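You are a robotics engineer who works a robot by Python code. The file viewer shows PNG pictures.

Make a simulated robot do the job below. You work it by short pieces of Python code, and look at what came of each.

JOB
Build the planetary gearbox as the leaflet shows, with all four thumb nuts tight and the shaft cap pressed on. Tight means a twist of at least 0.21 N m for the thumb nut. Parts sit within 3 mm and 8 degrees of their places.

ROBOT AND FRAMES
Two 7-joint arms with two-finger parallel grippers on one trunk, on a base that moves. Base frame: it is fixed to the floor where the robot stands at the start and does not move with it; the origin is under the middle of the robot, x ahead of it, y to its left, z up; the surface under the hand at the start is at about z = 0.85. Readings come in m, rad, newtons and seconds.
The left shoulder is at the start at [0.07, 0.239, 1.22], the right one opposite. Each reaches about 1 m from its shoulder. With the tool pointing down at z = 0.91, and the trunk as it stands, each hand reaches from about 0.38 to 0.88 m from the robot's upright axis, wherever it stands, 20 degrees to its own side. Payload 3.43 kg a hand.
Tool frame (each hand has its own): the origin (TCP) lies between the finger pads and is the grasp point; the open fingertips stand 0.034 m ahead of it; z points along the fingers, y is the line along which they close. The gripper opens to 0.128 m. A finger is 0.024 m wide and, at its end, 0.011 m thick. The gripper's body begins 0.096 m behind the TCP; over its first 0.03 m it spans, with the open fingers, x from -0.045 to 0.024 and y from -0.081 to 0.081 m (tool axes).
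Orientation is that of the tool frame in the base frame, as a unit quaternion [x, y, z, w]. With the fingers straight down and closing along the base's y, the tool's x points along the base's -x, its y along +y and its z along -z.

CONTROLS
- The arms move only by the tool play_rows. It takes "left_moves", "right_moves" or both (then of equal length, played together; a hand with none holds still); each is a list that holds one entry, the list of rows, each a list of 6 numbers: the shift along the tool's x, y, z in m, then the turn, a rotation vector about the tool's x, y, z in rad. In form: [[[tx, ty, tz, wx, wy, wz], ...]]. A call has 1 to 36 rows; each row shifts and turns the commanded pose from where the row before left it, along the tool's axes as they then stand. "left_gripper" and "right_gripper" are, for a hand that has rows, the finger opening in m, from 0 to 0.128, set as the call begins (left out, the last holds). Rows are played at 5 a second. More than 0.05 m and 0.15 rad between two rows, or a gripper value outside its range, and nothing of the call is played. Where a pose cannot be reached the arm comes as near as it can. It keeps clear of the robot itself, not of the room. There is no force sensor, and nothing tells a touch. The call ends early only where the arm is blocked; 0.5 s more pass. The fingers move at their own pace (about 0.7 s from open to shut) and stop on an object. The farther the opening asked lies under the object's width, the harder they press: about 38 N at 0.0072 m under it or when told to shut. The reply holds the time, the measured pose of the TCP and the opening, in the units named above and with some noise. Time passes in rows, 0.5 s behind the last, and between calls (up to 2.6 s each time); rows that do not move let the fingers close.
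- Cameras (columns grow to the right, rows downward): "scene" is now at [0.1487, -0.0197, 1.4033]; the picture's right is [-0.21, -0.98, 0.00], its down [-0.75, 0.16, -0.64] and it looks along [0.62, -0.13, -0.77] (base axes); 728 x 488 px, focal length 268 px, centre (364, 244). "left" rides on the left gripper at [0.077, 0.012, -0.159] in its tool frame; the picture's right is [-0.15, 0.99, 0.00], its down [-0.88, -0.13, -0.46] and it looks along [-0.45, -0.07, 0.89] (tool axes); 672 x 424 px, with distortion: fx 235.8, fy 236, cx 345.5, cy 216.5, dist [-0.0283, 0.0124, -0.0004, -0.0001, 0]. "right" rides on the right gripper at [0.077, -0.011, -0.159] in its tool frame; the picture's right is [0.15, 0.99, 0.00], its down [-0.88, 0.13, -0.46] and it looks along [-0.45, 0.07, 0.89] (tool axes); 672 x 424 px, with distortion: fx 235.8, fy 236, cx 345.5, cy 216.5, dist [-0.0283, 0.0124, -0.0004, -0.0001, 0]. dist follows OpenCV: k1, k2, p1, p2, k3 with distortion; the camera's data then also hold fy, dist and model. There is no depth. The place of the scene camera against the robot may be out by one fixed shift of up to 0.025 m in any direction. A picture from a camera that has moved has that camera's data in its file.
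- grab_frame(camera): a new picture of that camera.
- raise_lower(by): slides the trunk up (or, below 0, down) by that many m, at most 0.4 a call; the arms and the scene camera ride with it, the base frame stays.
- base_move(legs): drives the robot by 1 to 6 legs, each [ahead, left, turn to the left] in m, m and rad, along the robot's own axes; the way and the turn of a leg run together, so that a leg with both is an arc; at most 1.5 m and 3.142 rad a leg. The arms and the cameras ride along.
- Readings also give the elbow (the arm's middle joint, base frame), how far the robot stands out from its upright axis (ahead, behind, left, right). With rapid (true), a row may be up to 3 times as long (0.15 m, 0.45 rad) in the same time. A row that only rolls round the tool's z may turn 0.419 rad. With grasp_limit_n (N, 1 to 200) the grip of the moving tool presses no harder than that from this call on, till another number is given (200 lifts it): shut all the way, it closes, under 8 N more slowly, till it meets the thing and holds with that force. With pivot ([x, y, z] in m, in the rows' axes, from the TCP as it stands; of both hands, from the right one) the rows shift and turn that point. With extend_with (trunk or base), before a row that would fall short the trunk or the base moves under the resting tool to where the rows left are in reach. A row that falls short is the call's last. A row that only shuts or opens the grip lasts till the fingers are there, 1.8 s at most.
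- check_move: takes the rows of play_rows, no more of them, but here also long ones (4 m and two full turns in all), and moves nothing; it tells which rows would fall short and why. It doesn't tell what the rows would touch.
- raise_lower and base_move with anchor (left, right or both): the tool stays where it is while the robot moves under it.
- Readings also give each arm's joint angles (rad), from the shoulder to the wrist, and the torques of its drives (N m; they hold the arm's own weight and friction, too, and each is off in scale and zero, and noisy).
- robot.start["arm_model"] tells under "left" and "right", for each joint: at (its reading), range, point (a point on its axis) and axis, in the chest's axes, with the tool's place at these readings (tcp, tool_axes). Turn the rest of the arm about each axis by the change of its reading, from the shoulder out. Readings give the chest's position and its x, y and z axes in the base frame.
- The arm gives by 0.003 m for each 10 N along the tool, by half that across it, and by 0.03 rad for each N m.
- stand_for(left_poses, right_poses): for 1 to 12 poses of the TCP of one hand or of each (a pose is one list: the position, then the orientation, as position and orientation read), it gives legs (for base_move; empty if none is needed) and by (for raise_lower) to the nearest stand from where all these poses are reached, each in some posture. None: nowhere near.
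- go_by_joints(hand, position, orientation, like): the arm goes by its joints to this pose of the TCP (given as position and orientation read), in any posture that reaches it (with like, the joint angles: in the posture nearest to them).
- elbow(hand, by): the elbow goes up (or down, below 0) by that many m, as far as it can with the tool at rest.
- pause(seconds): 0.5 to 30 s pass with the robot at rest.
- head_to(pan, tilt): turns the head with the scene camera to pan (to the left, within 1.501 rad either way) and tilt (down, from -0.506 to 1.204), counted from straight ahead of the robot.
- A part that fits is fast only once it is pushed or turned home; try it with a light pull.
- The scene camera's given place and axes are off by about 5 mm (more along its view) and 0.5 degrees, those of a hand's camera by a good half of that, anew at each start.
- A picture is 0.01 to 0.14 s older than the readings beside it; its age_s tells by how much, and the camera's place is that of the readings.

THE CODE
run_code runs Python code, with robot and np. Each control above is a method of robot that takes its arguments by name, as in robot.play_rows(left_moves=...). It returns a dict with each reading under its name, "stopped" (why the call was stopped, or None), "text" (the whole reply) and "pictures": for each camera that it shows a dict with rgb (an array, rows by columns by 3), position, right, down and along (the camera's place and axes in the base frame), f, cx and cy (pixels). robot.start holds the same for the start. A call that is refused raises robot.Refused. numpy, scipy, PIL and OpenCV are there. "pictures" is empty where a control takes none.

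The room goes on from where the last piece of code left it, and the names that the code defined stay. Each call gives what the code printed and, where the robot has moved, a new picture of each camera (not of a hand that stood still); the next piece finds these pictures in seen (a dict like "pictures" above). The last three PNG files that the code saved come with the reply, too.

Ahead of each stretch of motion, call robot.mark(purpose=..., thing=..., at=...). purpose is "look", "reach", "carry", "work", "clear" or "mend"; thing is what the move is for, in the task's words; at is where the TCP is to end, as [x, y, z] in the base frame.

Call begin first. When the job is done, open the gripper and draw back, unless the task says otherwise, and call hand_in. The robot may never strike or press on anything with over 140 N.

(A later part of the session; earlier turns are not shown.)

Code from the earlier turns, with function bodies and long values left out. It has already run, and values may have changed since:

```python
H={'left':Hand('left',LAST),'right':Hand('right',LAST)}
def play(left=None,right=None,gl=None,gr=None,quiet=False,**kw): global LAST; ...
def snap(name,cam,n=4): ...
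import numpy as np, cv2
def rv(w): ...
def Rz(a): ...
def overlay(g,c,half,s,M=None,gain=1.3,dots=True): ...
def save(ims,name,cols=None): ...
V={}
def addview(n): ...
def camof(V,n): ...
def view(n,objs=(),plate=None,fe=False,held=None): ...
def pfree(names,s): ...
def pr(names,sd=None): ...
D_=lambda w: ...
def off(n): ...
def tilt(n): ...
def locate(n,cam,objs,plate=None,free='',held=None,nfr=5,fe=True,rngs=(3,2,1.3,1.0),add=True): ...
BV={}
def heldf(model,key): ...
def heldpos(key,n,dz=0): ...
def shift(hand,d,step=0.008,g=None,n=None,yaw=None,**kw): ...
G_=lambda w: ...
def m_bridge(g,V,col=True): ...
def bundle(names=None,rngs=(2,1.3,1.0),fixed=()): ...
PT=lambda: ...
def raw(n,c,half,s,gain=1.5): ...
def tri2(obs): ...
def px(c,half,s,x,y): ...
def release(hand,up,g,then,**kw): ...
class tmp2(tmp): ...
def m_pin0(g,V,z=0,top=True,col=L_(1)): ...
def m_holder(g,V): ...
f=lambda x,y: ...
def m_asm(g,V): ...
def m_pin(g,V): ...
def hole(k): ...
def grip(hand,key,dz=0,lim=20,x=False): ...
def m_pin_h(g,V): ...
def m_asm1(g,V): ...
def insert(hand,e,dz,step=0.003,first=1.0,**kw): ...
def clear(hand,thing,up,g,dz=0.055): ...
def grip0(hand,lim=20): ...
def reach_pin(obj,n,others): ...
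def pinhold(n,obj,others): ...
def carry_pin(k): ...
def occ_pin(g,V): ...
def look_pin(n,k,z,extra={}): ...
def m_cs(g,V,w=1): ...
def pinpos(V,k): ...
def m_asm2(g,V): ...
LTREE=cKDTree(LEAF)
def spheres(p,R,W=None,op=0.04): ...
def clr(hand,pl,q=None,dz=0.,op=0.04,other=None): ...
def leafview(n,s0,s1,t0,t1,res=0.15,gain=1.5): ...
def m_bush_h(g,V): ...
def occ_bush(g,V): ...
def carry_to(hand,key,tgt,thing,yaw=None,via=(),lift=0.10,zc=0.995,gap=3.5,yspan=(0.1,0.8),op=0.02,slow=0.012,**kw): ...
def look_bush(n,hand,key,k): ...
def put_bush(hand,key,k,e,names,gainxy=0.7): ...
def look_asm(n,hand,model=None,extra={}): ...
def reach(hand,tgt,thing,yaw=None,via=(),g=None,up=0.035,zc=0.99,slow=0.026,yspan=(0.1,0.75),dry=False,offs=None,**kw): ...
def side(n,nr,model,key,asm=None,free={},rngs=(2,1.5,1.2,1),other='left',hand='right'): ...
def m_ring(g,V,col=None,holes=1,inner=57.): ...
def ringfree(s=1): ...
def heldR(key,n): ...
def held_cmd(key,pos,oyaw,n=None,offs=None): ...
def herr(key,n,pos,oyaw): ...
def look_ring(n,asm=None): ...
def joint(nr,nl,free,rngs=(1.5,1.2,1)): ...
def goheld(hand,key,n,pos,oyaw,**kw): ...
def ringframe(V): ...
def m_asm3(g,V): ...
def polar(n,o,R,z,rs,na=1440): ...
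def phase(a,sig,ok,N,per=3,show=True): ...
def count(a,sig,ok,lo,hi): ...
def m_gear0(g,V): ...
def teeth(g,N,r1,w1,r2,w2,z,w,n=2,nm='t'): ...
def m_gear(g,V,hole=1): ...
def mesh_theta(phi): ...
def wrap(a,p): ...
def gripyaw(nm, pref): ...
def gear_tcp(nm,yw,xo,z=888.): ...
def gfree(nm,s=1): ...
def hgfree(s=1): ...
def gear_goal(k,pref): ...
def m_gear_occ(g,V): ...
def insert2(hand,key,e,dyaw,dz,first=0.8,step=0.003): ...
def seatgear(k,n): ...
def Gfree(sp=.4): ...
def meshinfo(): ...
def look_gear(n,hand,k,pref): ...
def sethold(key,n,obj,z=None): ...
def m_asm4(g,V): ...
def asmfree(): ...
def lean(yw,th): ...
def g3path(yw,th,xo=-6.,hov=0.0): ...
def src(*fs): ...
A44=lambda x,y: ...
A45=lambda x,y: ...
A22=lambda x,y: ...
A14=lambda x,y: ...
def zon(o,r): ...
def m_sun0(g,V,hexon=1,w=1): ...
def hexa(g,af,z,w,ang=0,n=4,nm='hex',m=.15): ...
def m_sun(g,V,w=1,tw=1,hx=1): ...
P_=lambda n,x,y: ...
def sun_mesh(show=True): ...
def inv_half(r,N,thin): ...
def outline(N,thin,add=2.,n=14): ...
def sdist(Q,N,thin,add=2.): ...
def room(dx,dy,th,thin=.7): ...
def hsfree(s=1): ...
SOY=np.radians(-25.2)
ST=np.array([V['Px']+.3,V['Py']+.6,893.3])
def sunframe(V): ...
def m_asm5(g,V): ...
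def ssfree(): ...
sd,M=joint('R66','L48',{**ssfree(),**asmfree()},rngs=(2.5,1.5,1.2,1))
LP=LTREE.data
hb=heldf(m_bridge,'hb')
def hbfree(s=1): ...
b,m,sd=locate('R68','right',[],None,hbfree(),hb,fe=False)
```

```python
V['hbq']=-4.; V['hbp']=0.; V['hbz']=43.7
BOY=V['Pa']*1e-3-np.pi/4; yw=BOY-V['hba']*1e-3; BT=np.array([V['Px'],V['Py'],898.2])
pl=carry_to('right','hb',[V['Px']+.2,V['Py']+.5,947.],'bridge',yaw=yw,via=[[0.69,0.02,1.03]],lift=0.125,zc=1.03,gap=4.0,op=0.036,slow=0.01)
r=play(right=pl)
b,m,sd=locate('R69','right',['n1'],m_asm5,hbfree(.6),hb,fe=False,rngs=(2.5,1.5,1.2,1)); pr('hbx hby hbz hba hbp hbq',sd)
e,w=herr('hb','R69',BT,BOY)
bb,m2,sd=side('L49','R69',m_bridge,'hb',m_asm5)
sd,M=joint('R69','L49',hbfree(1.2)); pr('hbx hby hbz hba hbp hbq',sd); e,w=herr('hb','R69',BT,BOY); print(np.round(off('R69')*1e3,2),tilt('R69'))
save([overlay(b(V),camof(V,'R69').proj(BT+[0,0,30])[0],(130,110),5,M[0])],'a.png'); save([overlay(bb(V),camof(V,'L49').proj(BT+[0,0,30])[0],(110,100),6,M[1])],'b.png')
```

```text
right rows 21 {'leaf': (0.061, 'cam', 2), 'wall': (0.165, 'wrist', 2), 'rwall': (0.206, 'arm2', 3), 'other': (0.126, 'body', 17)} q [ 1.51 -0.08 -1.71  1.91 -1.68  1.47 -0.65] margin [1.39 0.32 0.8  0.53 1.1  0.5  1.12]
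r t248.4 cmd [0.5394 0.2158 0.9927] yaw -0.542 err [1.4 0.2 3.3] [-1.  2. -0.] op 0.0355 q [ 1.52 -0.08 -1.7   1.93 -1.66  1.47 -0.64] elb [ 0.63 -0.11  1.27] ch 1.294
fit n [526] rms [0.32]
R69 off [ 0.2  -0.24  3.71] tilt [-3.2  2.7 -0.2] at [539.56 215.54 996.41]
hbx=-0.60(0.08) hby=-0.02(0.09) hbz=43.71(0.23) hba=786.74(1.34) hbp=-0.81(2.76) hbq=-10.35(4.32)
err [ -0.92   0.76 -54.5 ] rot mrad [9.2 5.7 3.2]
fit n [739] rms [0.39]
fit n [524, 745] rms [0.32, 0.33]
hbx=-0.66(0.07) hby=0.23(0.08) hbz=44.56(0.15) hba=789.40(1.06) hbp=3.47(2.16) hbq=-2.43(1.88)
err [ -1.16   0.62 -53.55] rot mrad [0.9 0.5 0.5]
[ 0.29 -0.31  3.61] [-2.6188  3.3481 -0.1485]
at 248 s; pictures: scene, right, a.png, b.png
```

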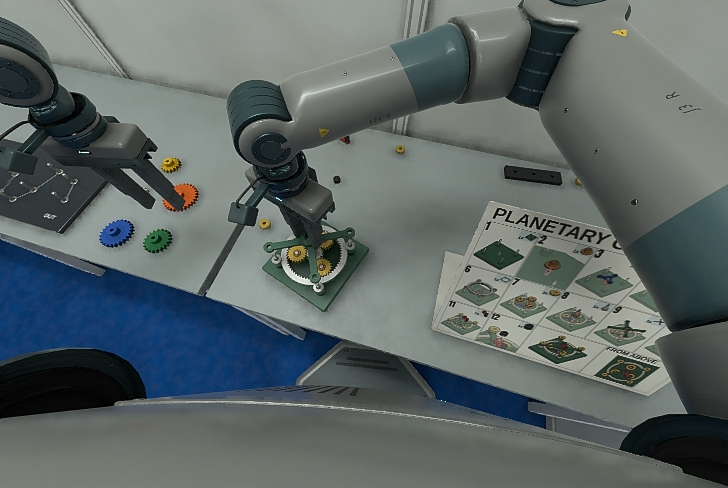

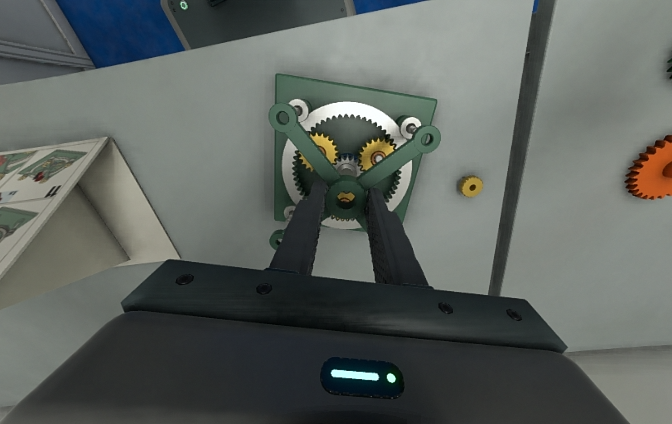

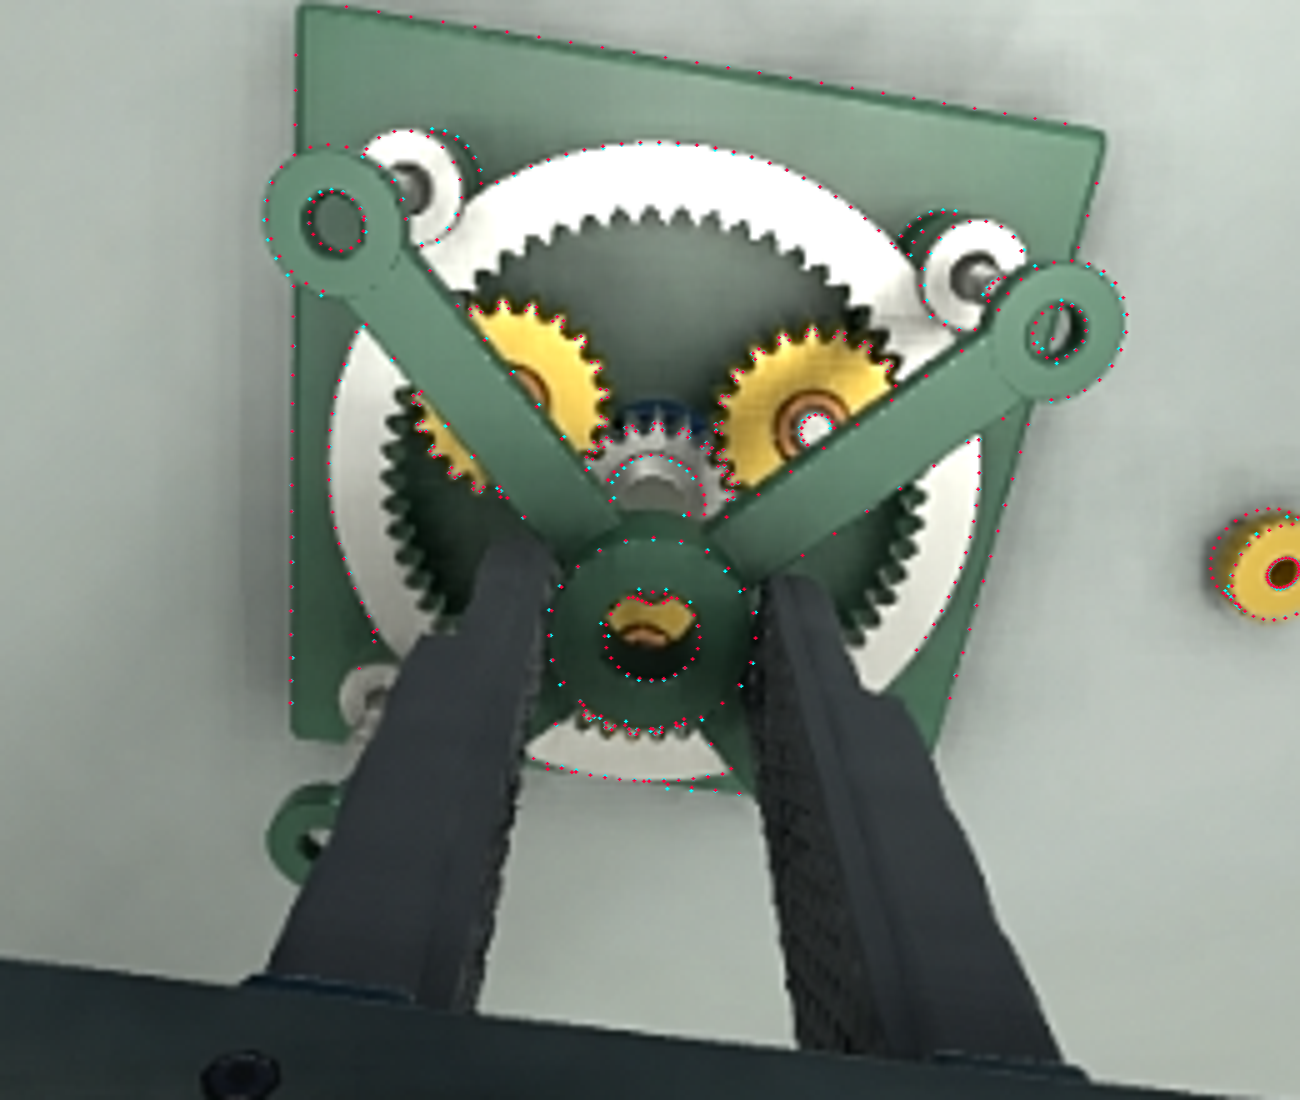

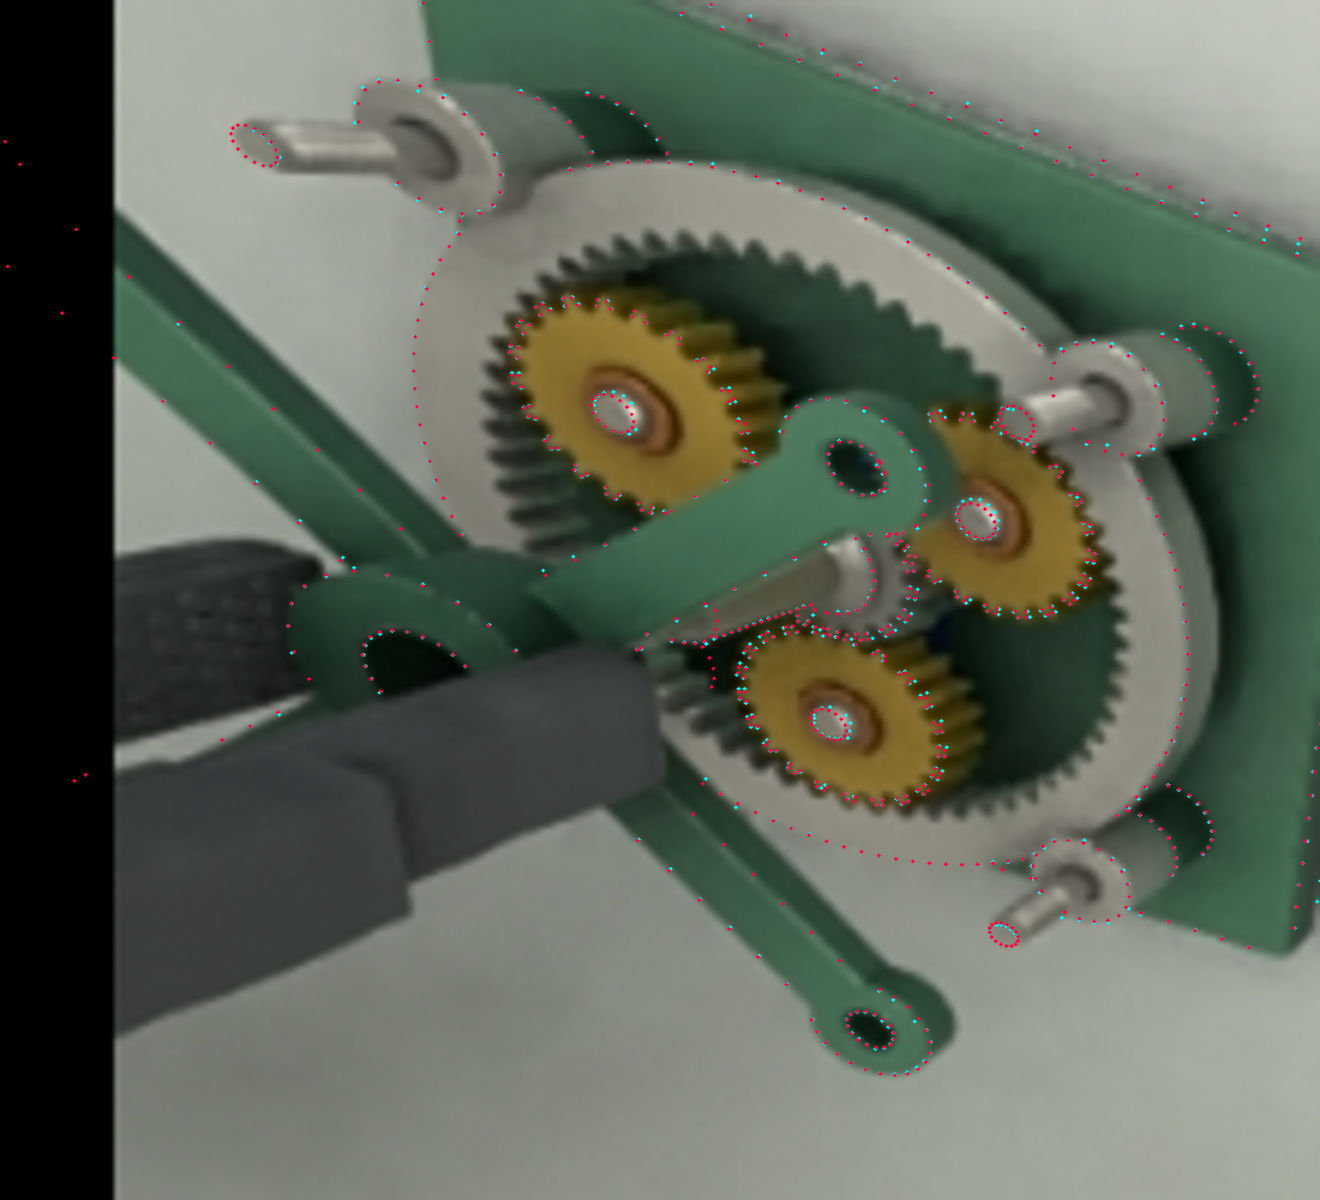

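```python
def look_bridge(nr,nl):
    b,m,sd=locate(nr,'right',['n1'],m_asm5,hbfree(.4),hb,fe=False,rngs=(2.5,1.5,1.2,1))
    bb,m2,sd=side(nl,nr,m_bridge,'hb',m_asm5)
    sd,M=joint(nr,nl,hbfree(.8)); pr('hbx hby hbz hba hbp hbq',sd); e,w=herr('hb',nr,BT,BOY); print(np.round(off(nr)*1e3,2),tilt(nr))
    save([overlay(b(V),camof(V,nr).proj(BT+[0,0,20])[0],(120,100),4,M[0]),overlay(bb(V),camof(V,nl).proj(BT+[0,0,20])[0],(100,100),4,M[1])],'b.png'); return e,w
robot.mark(purpose='carry',thing='bridge',at=list(H['right'].p+[-0.001,0.0005,-0.054]))
r=insert('right',[-0.7,0.5],21.0,step=0.006,first=3.0)
e,w=look_bridge('R70','L50')
```

```text
r t249.9 cmd [0.5387 0.2163 0.9717] yaw -0.542 err [-0.3 -0.8  3.4] [-3.  3. -0.] op 0.0355 q [ 1.49 -0.08 -1.73  1.92 -1.7   1.45 -0.64] elb [ 0.63 -0.11  1.26] ch 1.294
fit n [559] rms [0.34]
R70 off [-0.29 -0.58  3.29] tilt [-3.7  0.8  0.1] at [538.38 215.71 974.99]
fit n [681] rms [0.37]
fit n [558, 679] rms [0.33, 0.34]
hbx=-0.65(0.07) hby=0.18(0.07) hbz=44.51(0.14) hba=786.93(1.10) hbp=1.72(1.79) hbq=-0.53(1.97)
err [ -0.05   0.51 -32.21] rot mrad [ 1.8 -0.5  2.7]
[-0.15 -0.65  3.22] [-2.953   1.8453  0.1165]
at 250 s; pictures: scene, right, b.png
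```

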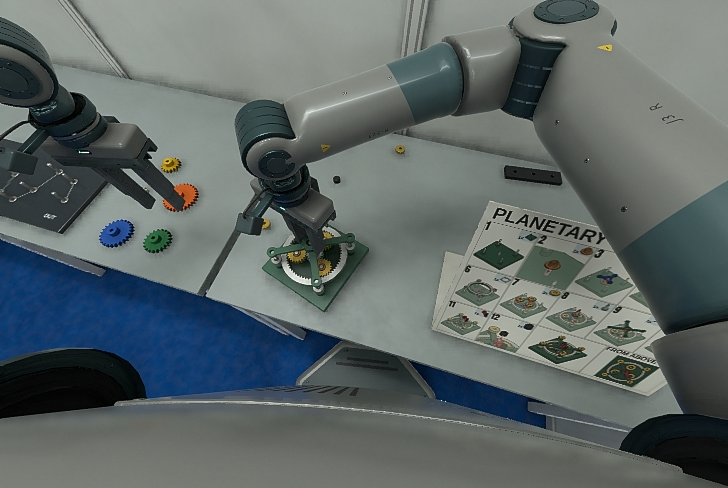

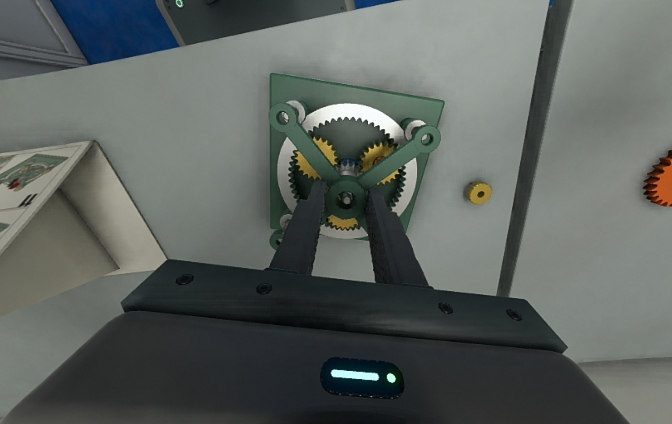

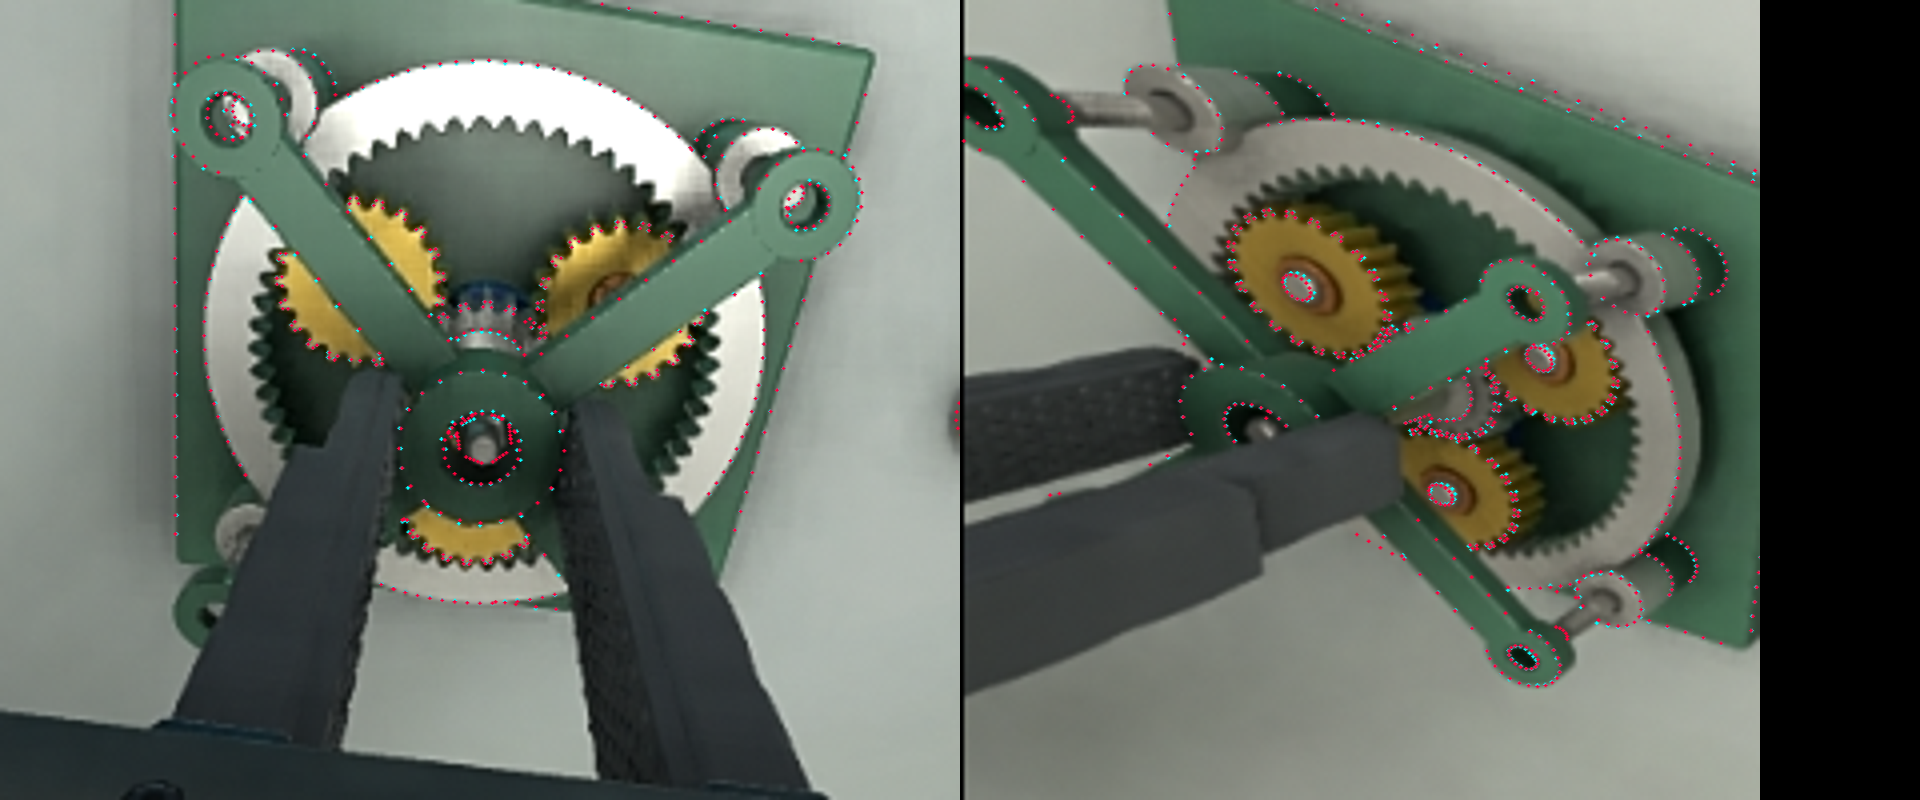

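```python
r=insert2('right','hb',[0,0.4],0.001,12.0,first=1.5,step=0.003)
e,w=look_bridge('R71','L51')
```

```text
r t251.3 cmd [0.5387 0.2167 0.9597] yaw -0.541 err [ 0.  -0.2  2.1] [-3.  3. -1.] op 0.0355 q [ 1.47 -0.08 -1.75  1.91 -1.72  1.44 -0.64] elb [ 0.63 -0.11  1.25] ch 1.294
fit n [569] rms [0.3]
R71 off [-0.29 -0.62  3.08] tilt [-3.7  2.3 -1. ] at [538.38 216.07 962.78]
fit n [645] rms [0.38]
fit n [571, 650] rms [0.31, 0.36]
hbx=-0.75(0.06) hby=0.18(0.07) hbz=44.82(0.13) hba=789.11(0.96) hbp=0.32(1.76) hbq=-6.63(2.03)
err [ -0.04   0.2  -19.79] rot mrad [6.3 2.5 0.6]
[-0.19 -0.67  3.11] [-3.1885  3.3372 -0.9235]
at 251 s; pictures: scene, right, b.png
```

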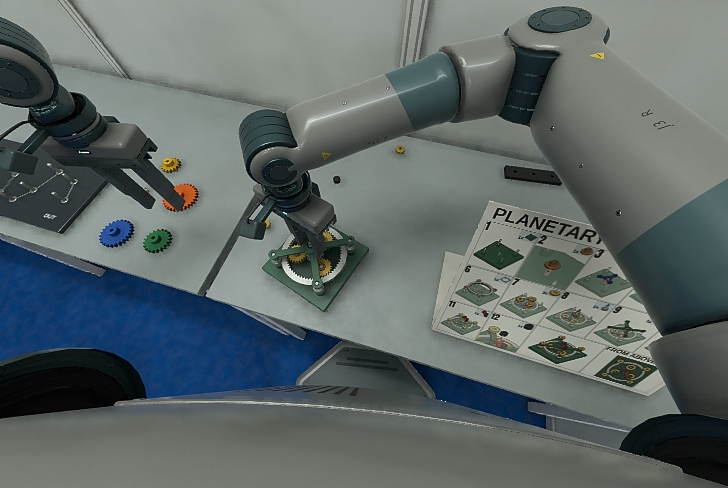

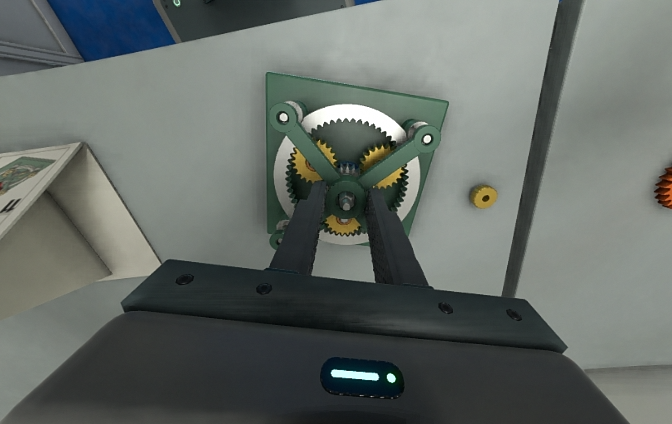

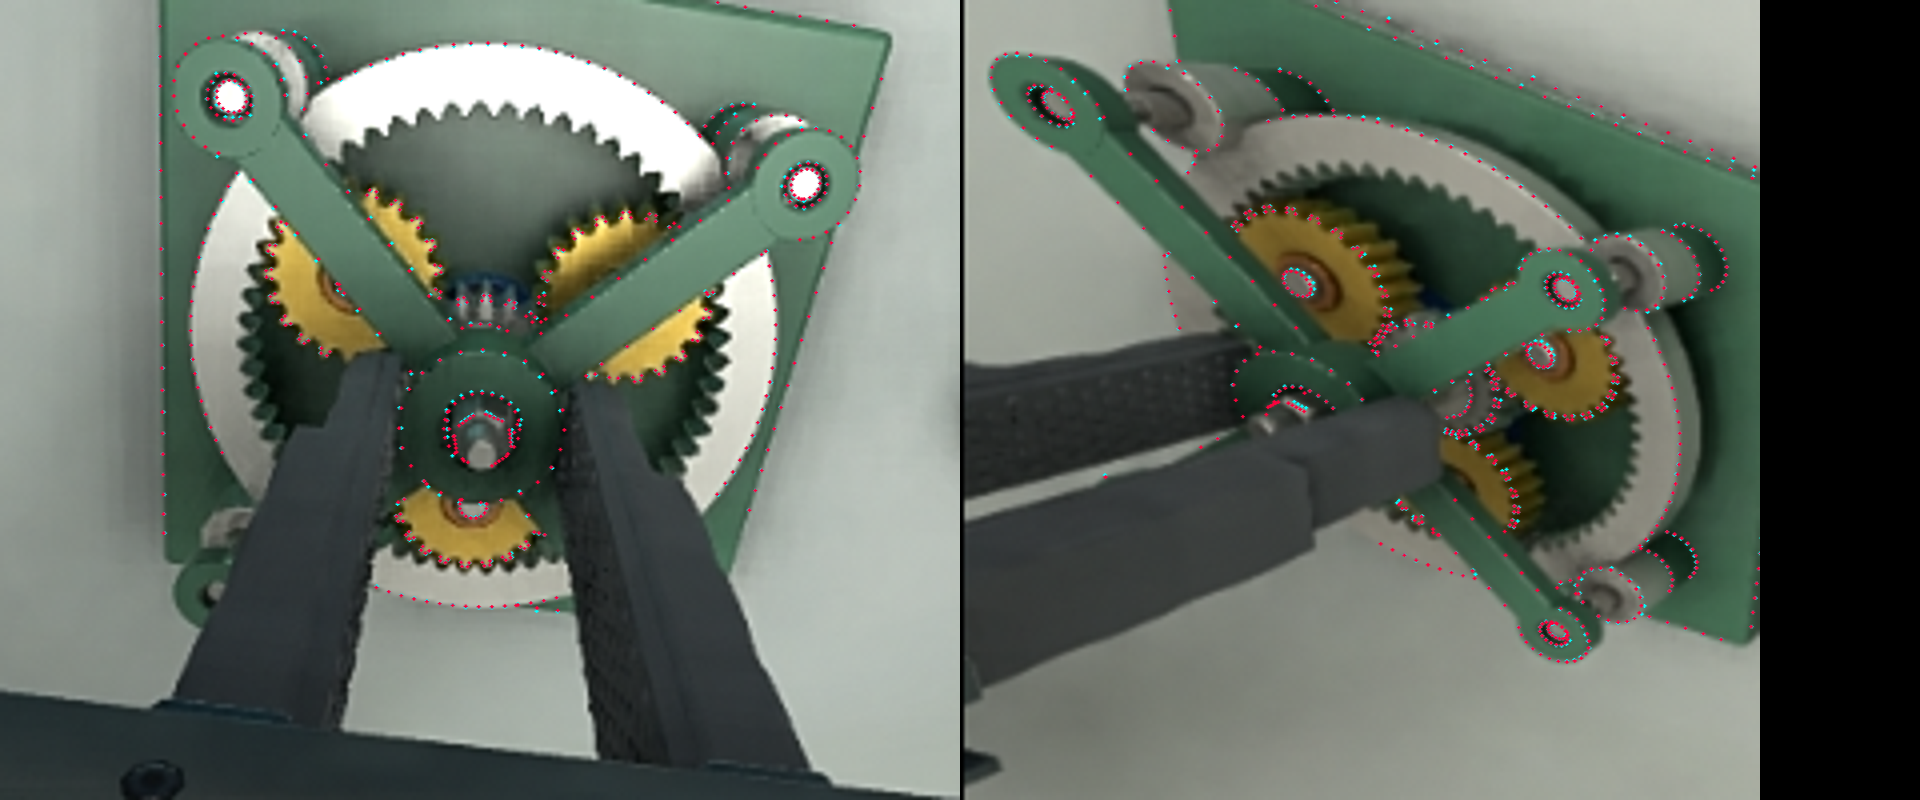

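```python
r=shift('right',[0,0,-21.3],step=0.005)
e,w=look_bridge('R72','L52')
```

```text
r t252.7 cmd [0.5387 0.2167 0.9384] yaw -0.541 err [-0.1  0.   7.3] [-3.  3. -1.] op 0.0355 q [ 1.45 -0.09 -1.78  1.9  -1.75  1.43 -0.64] elb [ 0.63 -0.1   1.23] ch 1.295
fit n [593] rms [0.35]
R72 off [-0.01  0.1   6.92] tilt [-3.7  1.8 -1.9] at [538.65 216.79 945.32]
fit n [525] rms [0.43]
fit n [595, 528] rms [0.34, 0.39]
hbx=-0.94(0.08) hby=0.38(0.10) hbz=44.88(0.17) hba=791.73(1.29) hbp=-1.55(2.25) hbq=-9.60(2.84)
err [-0.57 -0.62 -2.27] rot mrad [10.   5.2 -1.2]
[0.02 0.09 6.95] [-3.6683  2.1828 -1.8189]
at 253 s; pictures: scene, right, b.png
```

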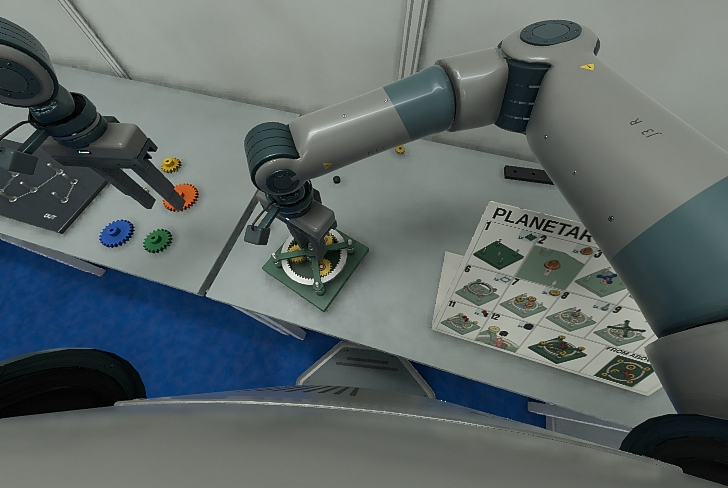

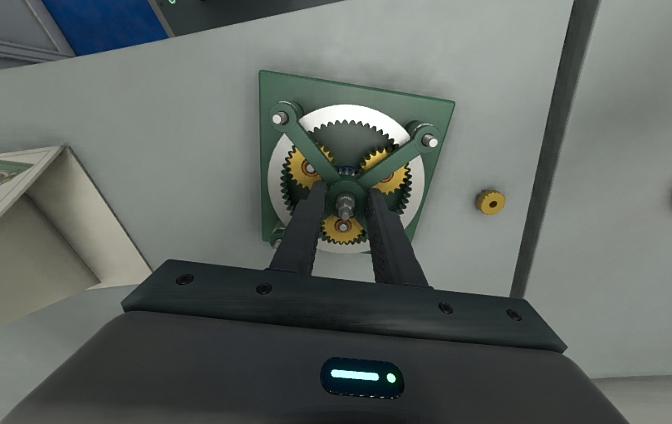

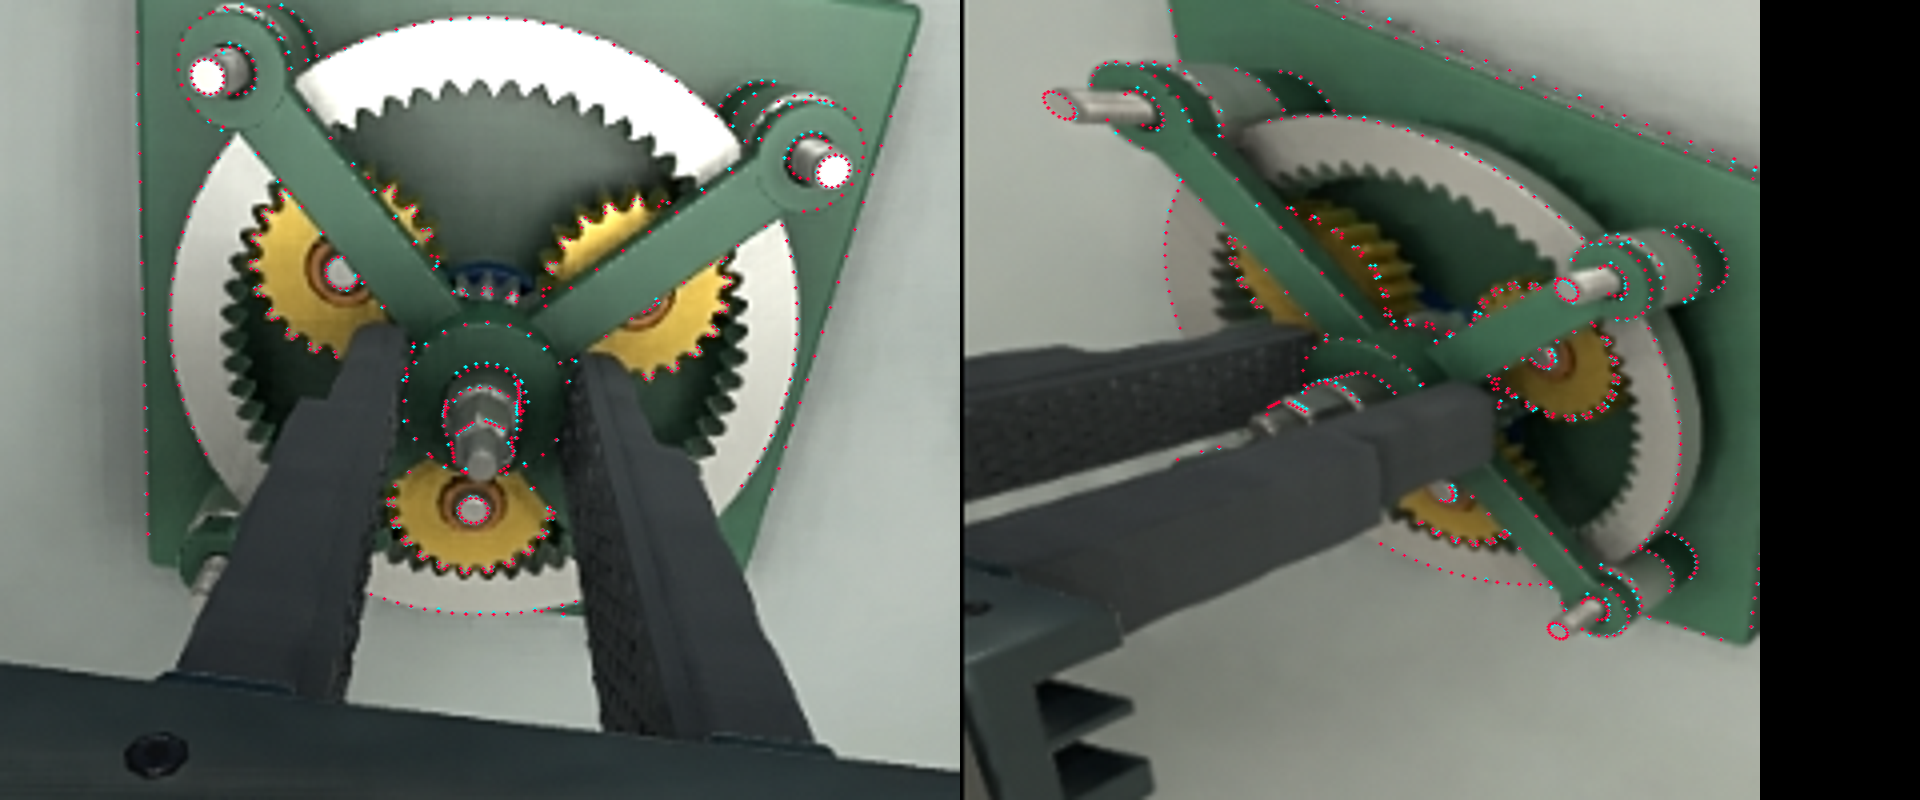

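```python
def stud(k,z=0.):
    a=V['Pa']*1e-3+np.pi/4+k*np.pi/2; O=V['Sd']*np.sqrt(2); return np.array([V['Px']+O*np.cos(a),V['Py']+O*np.sin(a),z])
print([np.round(stud(k),1) for k in range(4)])
ims=[]
for n,ks in (('L52',(0,1,2,3)),('R72',(0,1,2,3))):
    for k in ks:
        u=camof(V,n).proj(stud(k,900))[0]; ims.append(raw(n,u,(22,22),11,gain=1.7))
save(ims,'a.png',4)
ims=[]
for n in ('L52','L48'):
    for k in (0,1,2,3):
        u=camof(V,n).proj(stud(k,900))[0]; ims.append(overlay(BV[n](V),u,(22,22),11,gain=1.7))
save(ims,'b.png',4)
pr('rsz rsp rsq rH rT Bh Pt tz')
```

```text
[array([519. , 295.3,   0. ]), array([459.6, 195.8,   0. ]), array([559.1, 136.4,   0. ]), array([618.5, 235.9,   0. ])]
rsz=1.96 rsp=0.07 rsq=-1.72 rH=15.82 rT=10.15 Bh=14.99 Pt=15.67 tz=849.87
at 253 s; pictures: a.png, b.png
```

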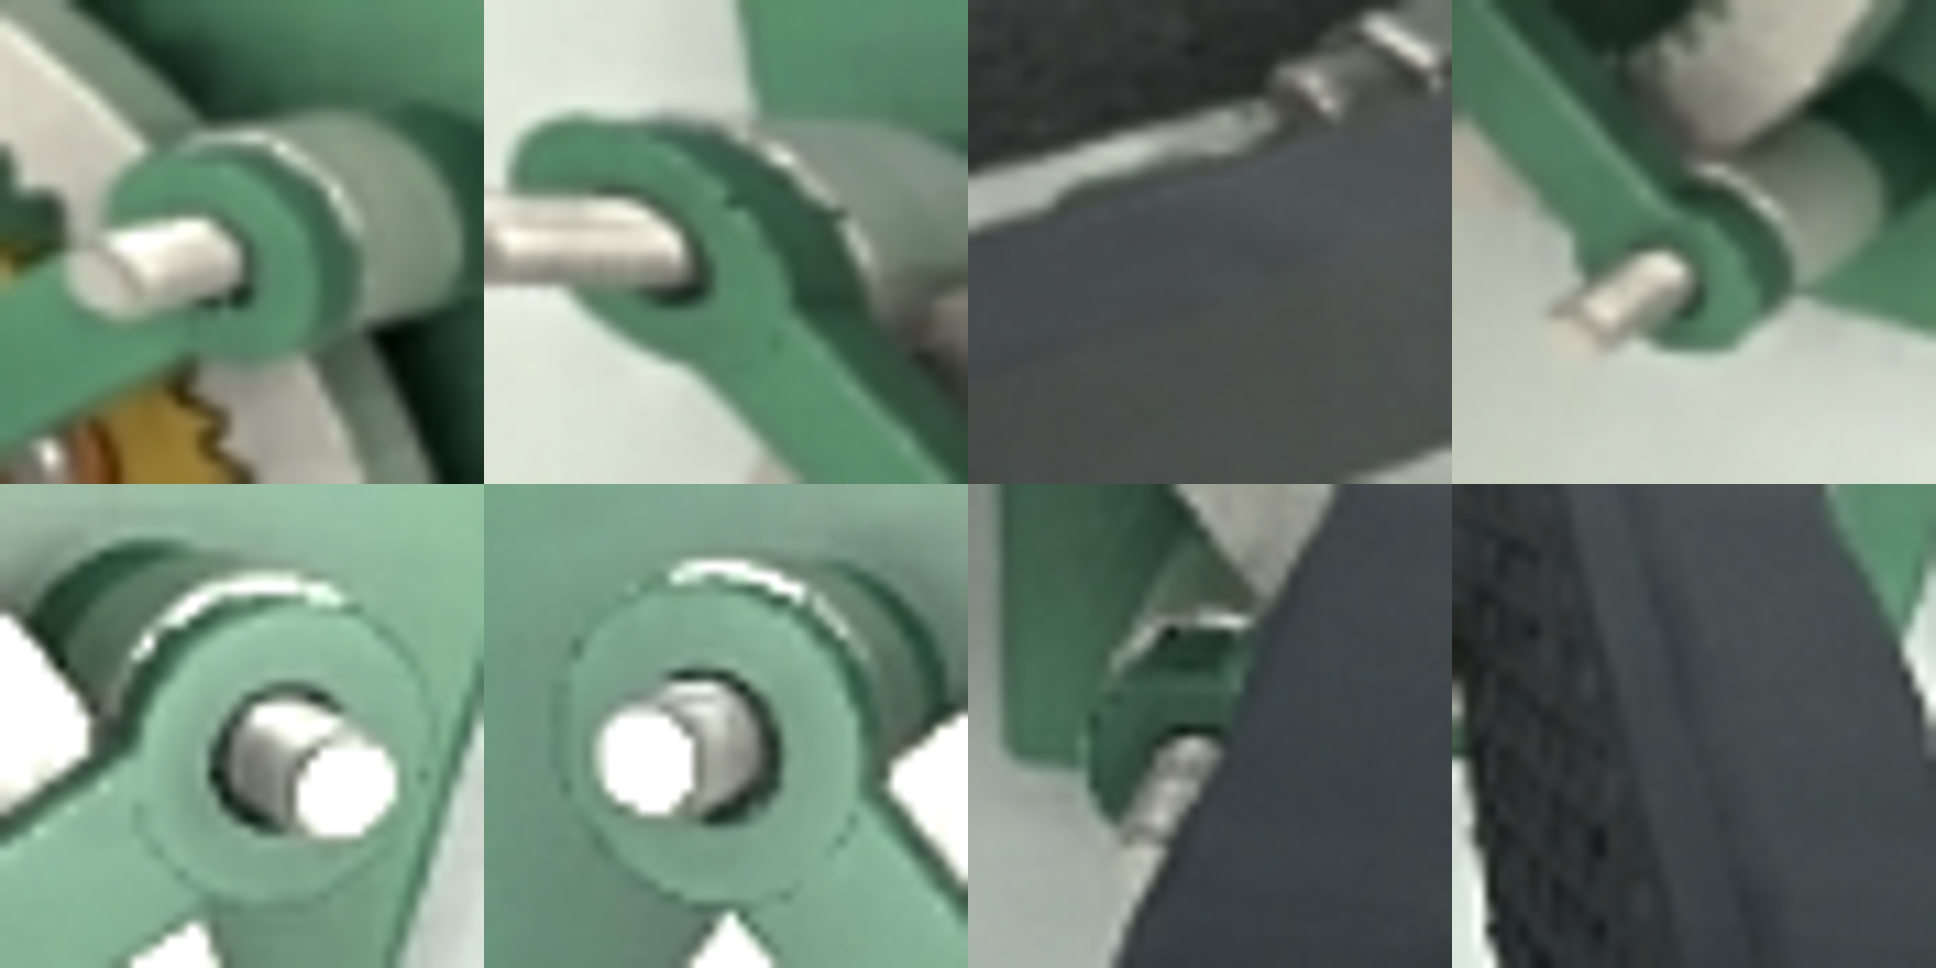

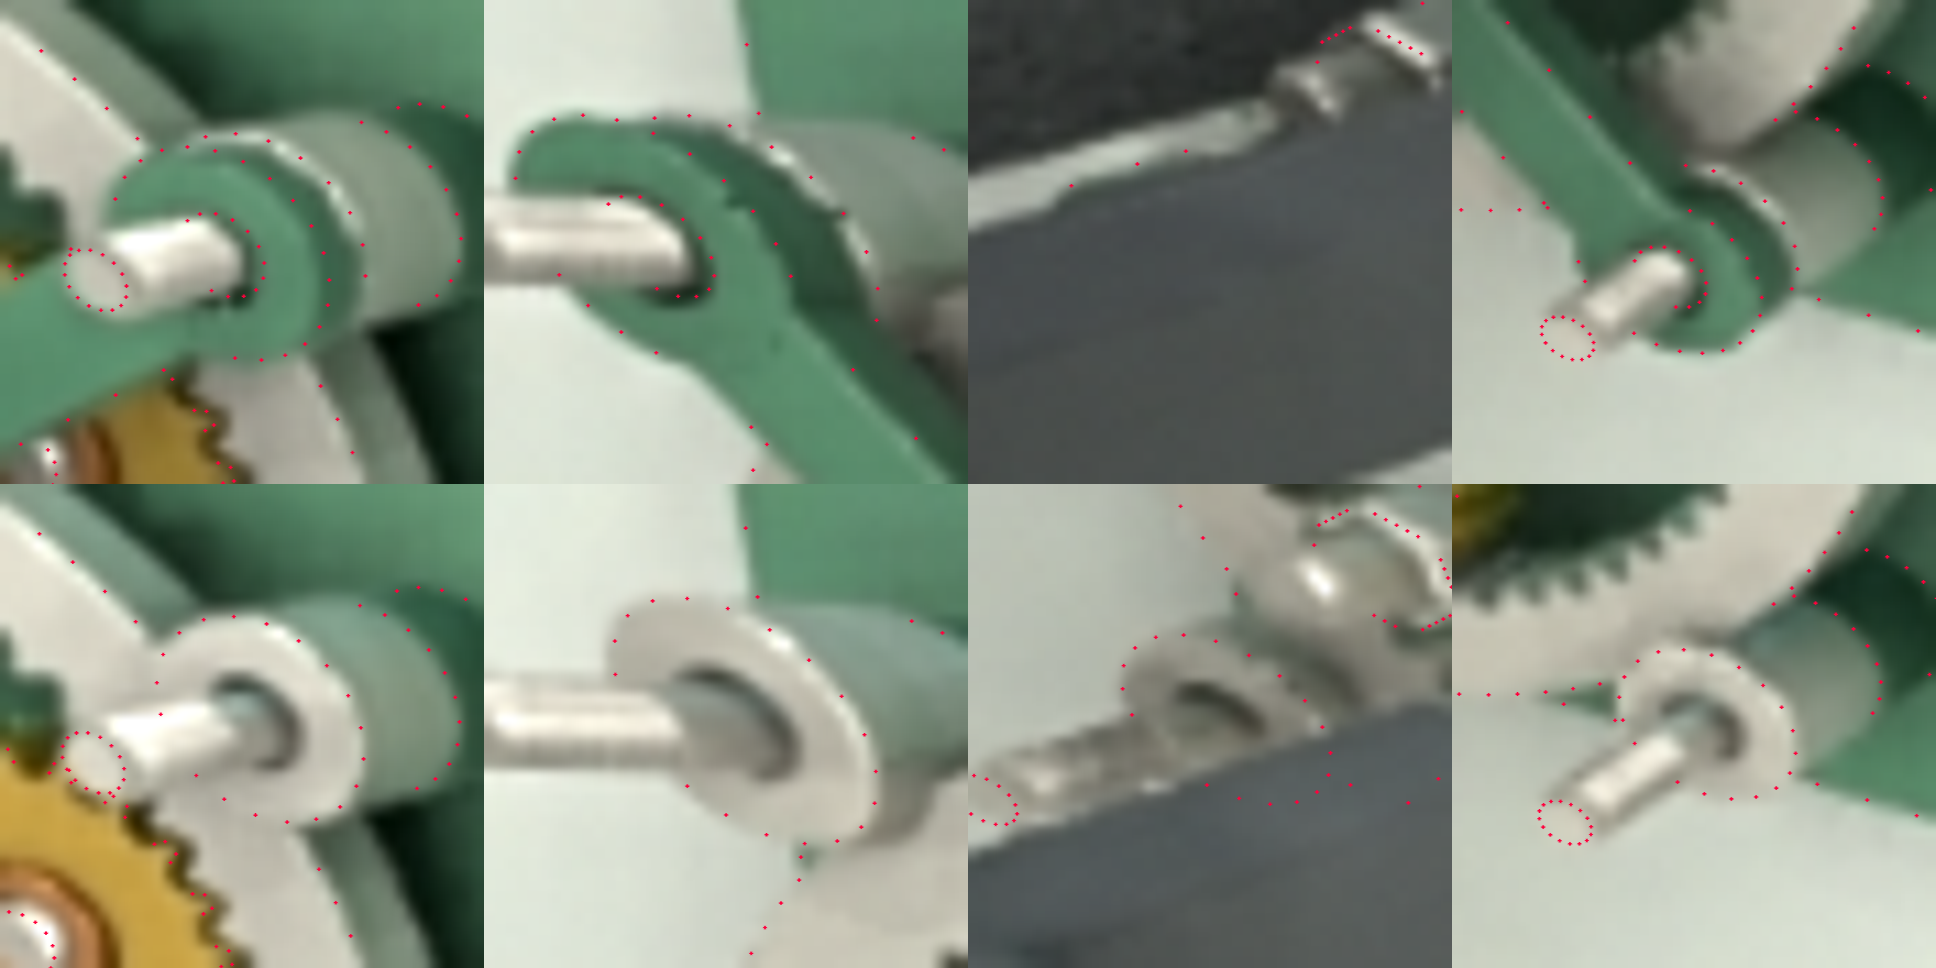

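```python
r=clear('right','bridge',0.004,0.052,dz=0.06)
V.update(bsx=V['Px'],bsy=V['Py'],bsz=900.,bsp=0.,bsq=0.,bsa=BOY*1e3)
def brframe(V): return [V['bsx'],V['bsy'],V['bsz']],rv([V['bsp']*1e-3,V['bsq']*1e-3,0])@Rz(V['bsa']*1e-3)
def m_bridge2(g,V,holes=1):
    T=V['gT']; o0,R0_,tg,on=g.o,g.R,g.tag,g.on; O=V['Sd']*np.sqrt(2); a_b=np.arcsin(V['gw']/V['gb'])+.15
    g.cyl(0,0,V['gR'],0,V['gH'],hole=V['gi'],top=.3,bot=0,sil=0,hw=D_(.3),n=24,nm='hub')
    for k in range(4):
        g.frame(o0,R0_@Rz(k*np.pi/2),tg,on)
        g.cyl(O,0,V['gb'],0,T,hole=V['gh'],top=0,bot=0,sil=0,hw=D_(.6) if holes else 0,n=16,nm='p%d'%k)
        g.box(V['gR']-3,O-V['gb']+3,-V['gw'],V['gw'],0,T); w=G_(.6)
        g.circ(O,0,T,V['gb'],18,G_(.3),a0=-np.pi+a_b,a1=np.pi-a_b,nm='o')
        g.seg([V['gR'],-V['gw'],T],[O-V['gb'],-V['gw'],T],10,w); g.seg([O-V['gb'],V['gw'],T],[V['gR'],V['gw'],T],10,w)
    g.frame(o0,R0_,tg,on)
def m_asm6(g,V):
    m_asm5(g,V); g.frame(*brframe(V),'bs:'); m_bridge2(g,V)
def bsfree(): return {'bsx':(V['Px'],.4),'bsy':(V['Py'],.4),'bsz':(V['bsz'],1.5),'bsp':(0,15),'bsq':(0,15),'bsa':(BOY*1e3,10)}
for n,h in (('R73','right'),('L53','left')): snap(n,h,8); addview(n); BV[n]=view(n,['n1'],m_asm6,False)
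sd,M=joint('R73','L53',{**bsfree(),**ssfree(),**asmfree(),**pfree('rsz',1)},rngs=(2.5,1.5,1.2,1)); pr(list(bsfree())+list(ssfree())+['rsz'],sd); sun_mesh(); meshinfo()
save([overlay(BV['R73'](V),camof(V,'R73').proj(BT)[0],(90,80),6,M[0]),overlay(BV['L53'](V),camof(V,'L53').proj(BT+[0,0,10])[0],(85,80),6,M[1])],'b.png')
save([raw('L53',camof(V,'L53').proj(stud(k,900))[0],(22,22),11,gain=1.7) for k in range(4)],'a.png')
```

```text
r t254.8 cmd [0.5387 0.2167 0.9984] yaw -0.541 err [-0.1  0.3  1.7] [-3.  5. -1.] op 0.0518 q [ 1.53 -0.08 -1.69  1.93 -1.65  1.48 -0.63] elb [ 0.63 -0.11  1.27] ch 1.295
fit n [656, 690] rms [0.32, 0.41]
bsx=539.71(0.08) bsy=215.95(0.12) bsz=900.09(0.17) bsp=-7.81(3.57) bsq=-1.90(2.51) bsa=247.83(1.42) ssx=539.25(0.21) ssy=215.79(0.24) ssz=882.11(0.21) ssp=6.34(5.96) ssq=8.45(4.84) ssa=-454.95(11.48) rsz=2.10(0.11)
sun tooth angles [-5.33 -5.64 -7.32] mean -6.10
planet 1 phi -27.1 r 38.90 mesh err mm 0.35
planet 2 phi 92.3 r 39.03 mesh err mm 0.18
planet 0 phi -147.4 r 38.55 mesh err mm -0.52
at 255 s; pictures: scene, right, a.png
```

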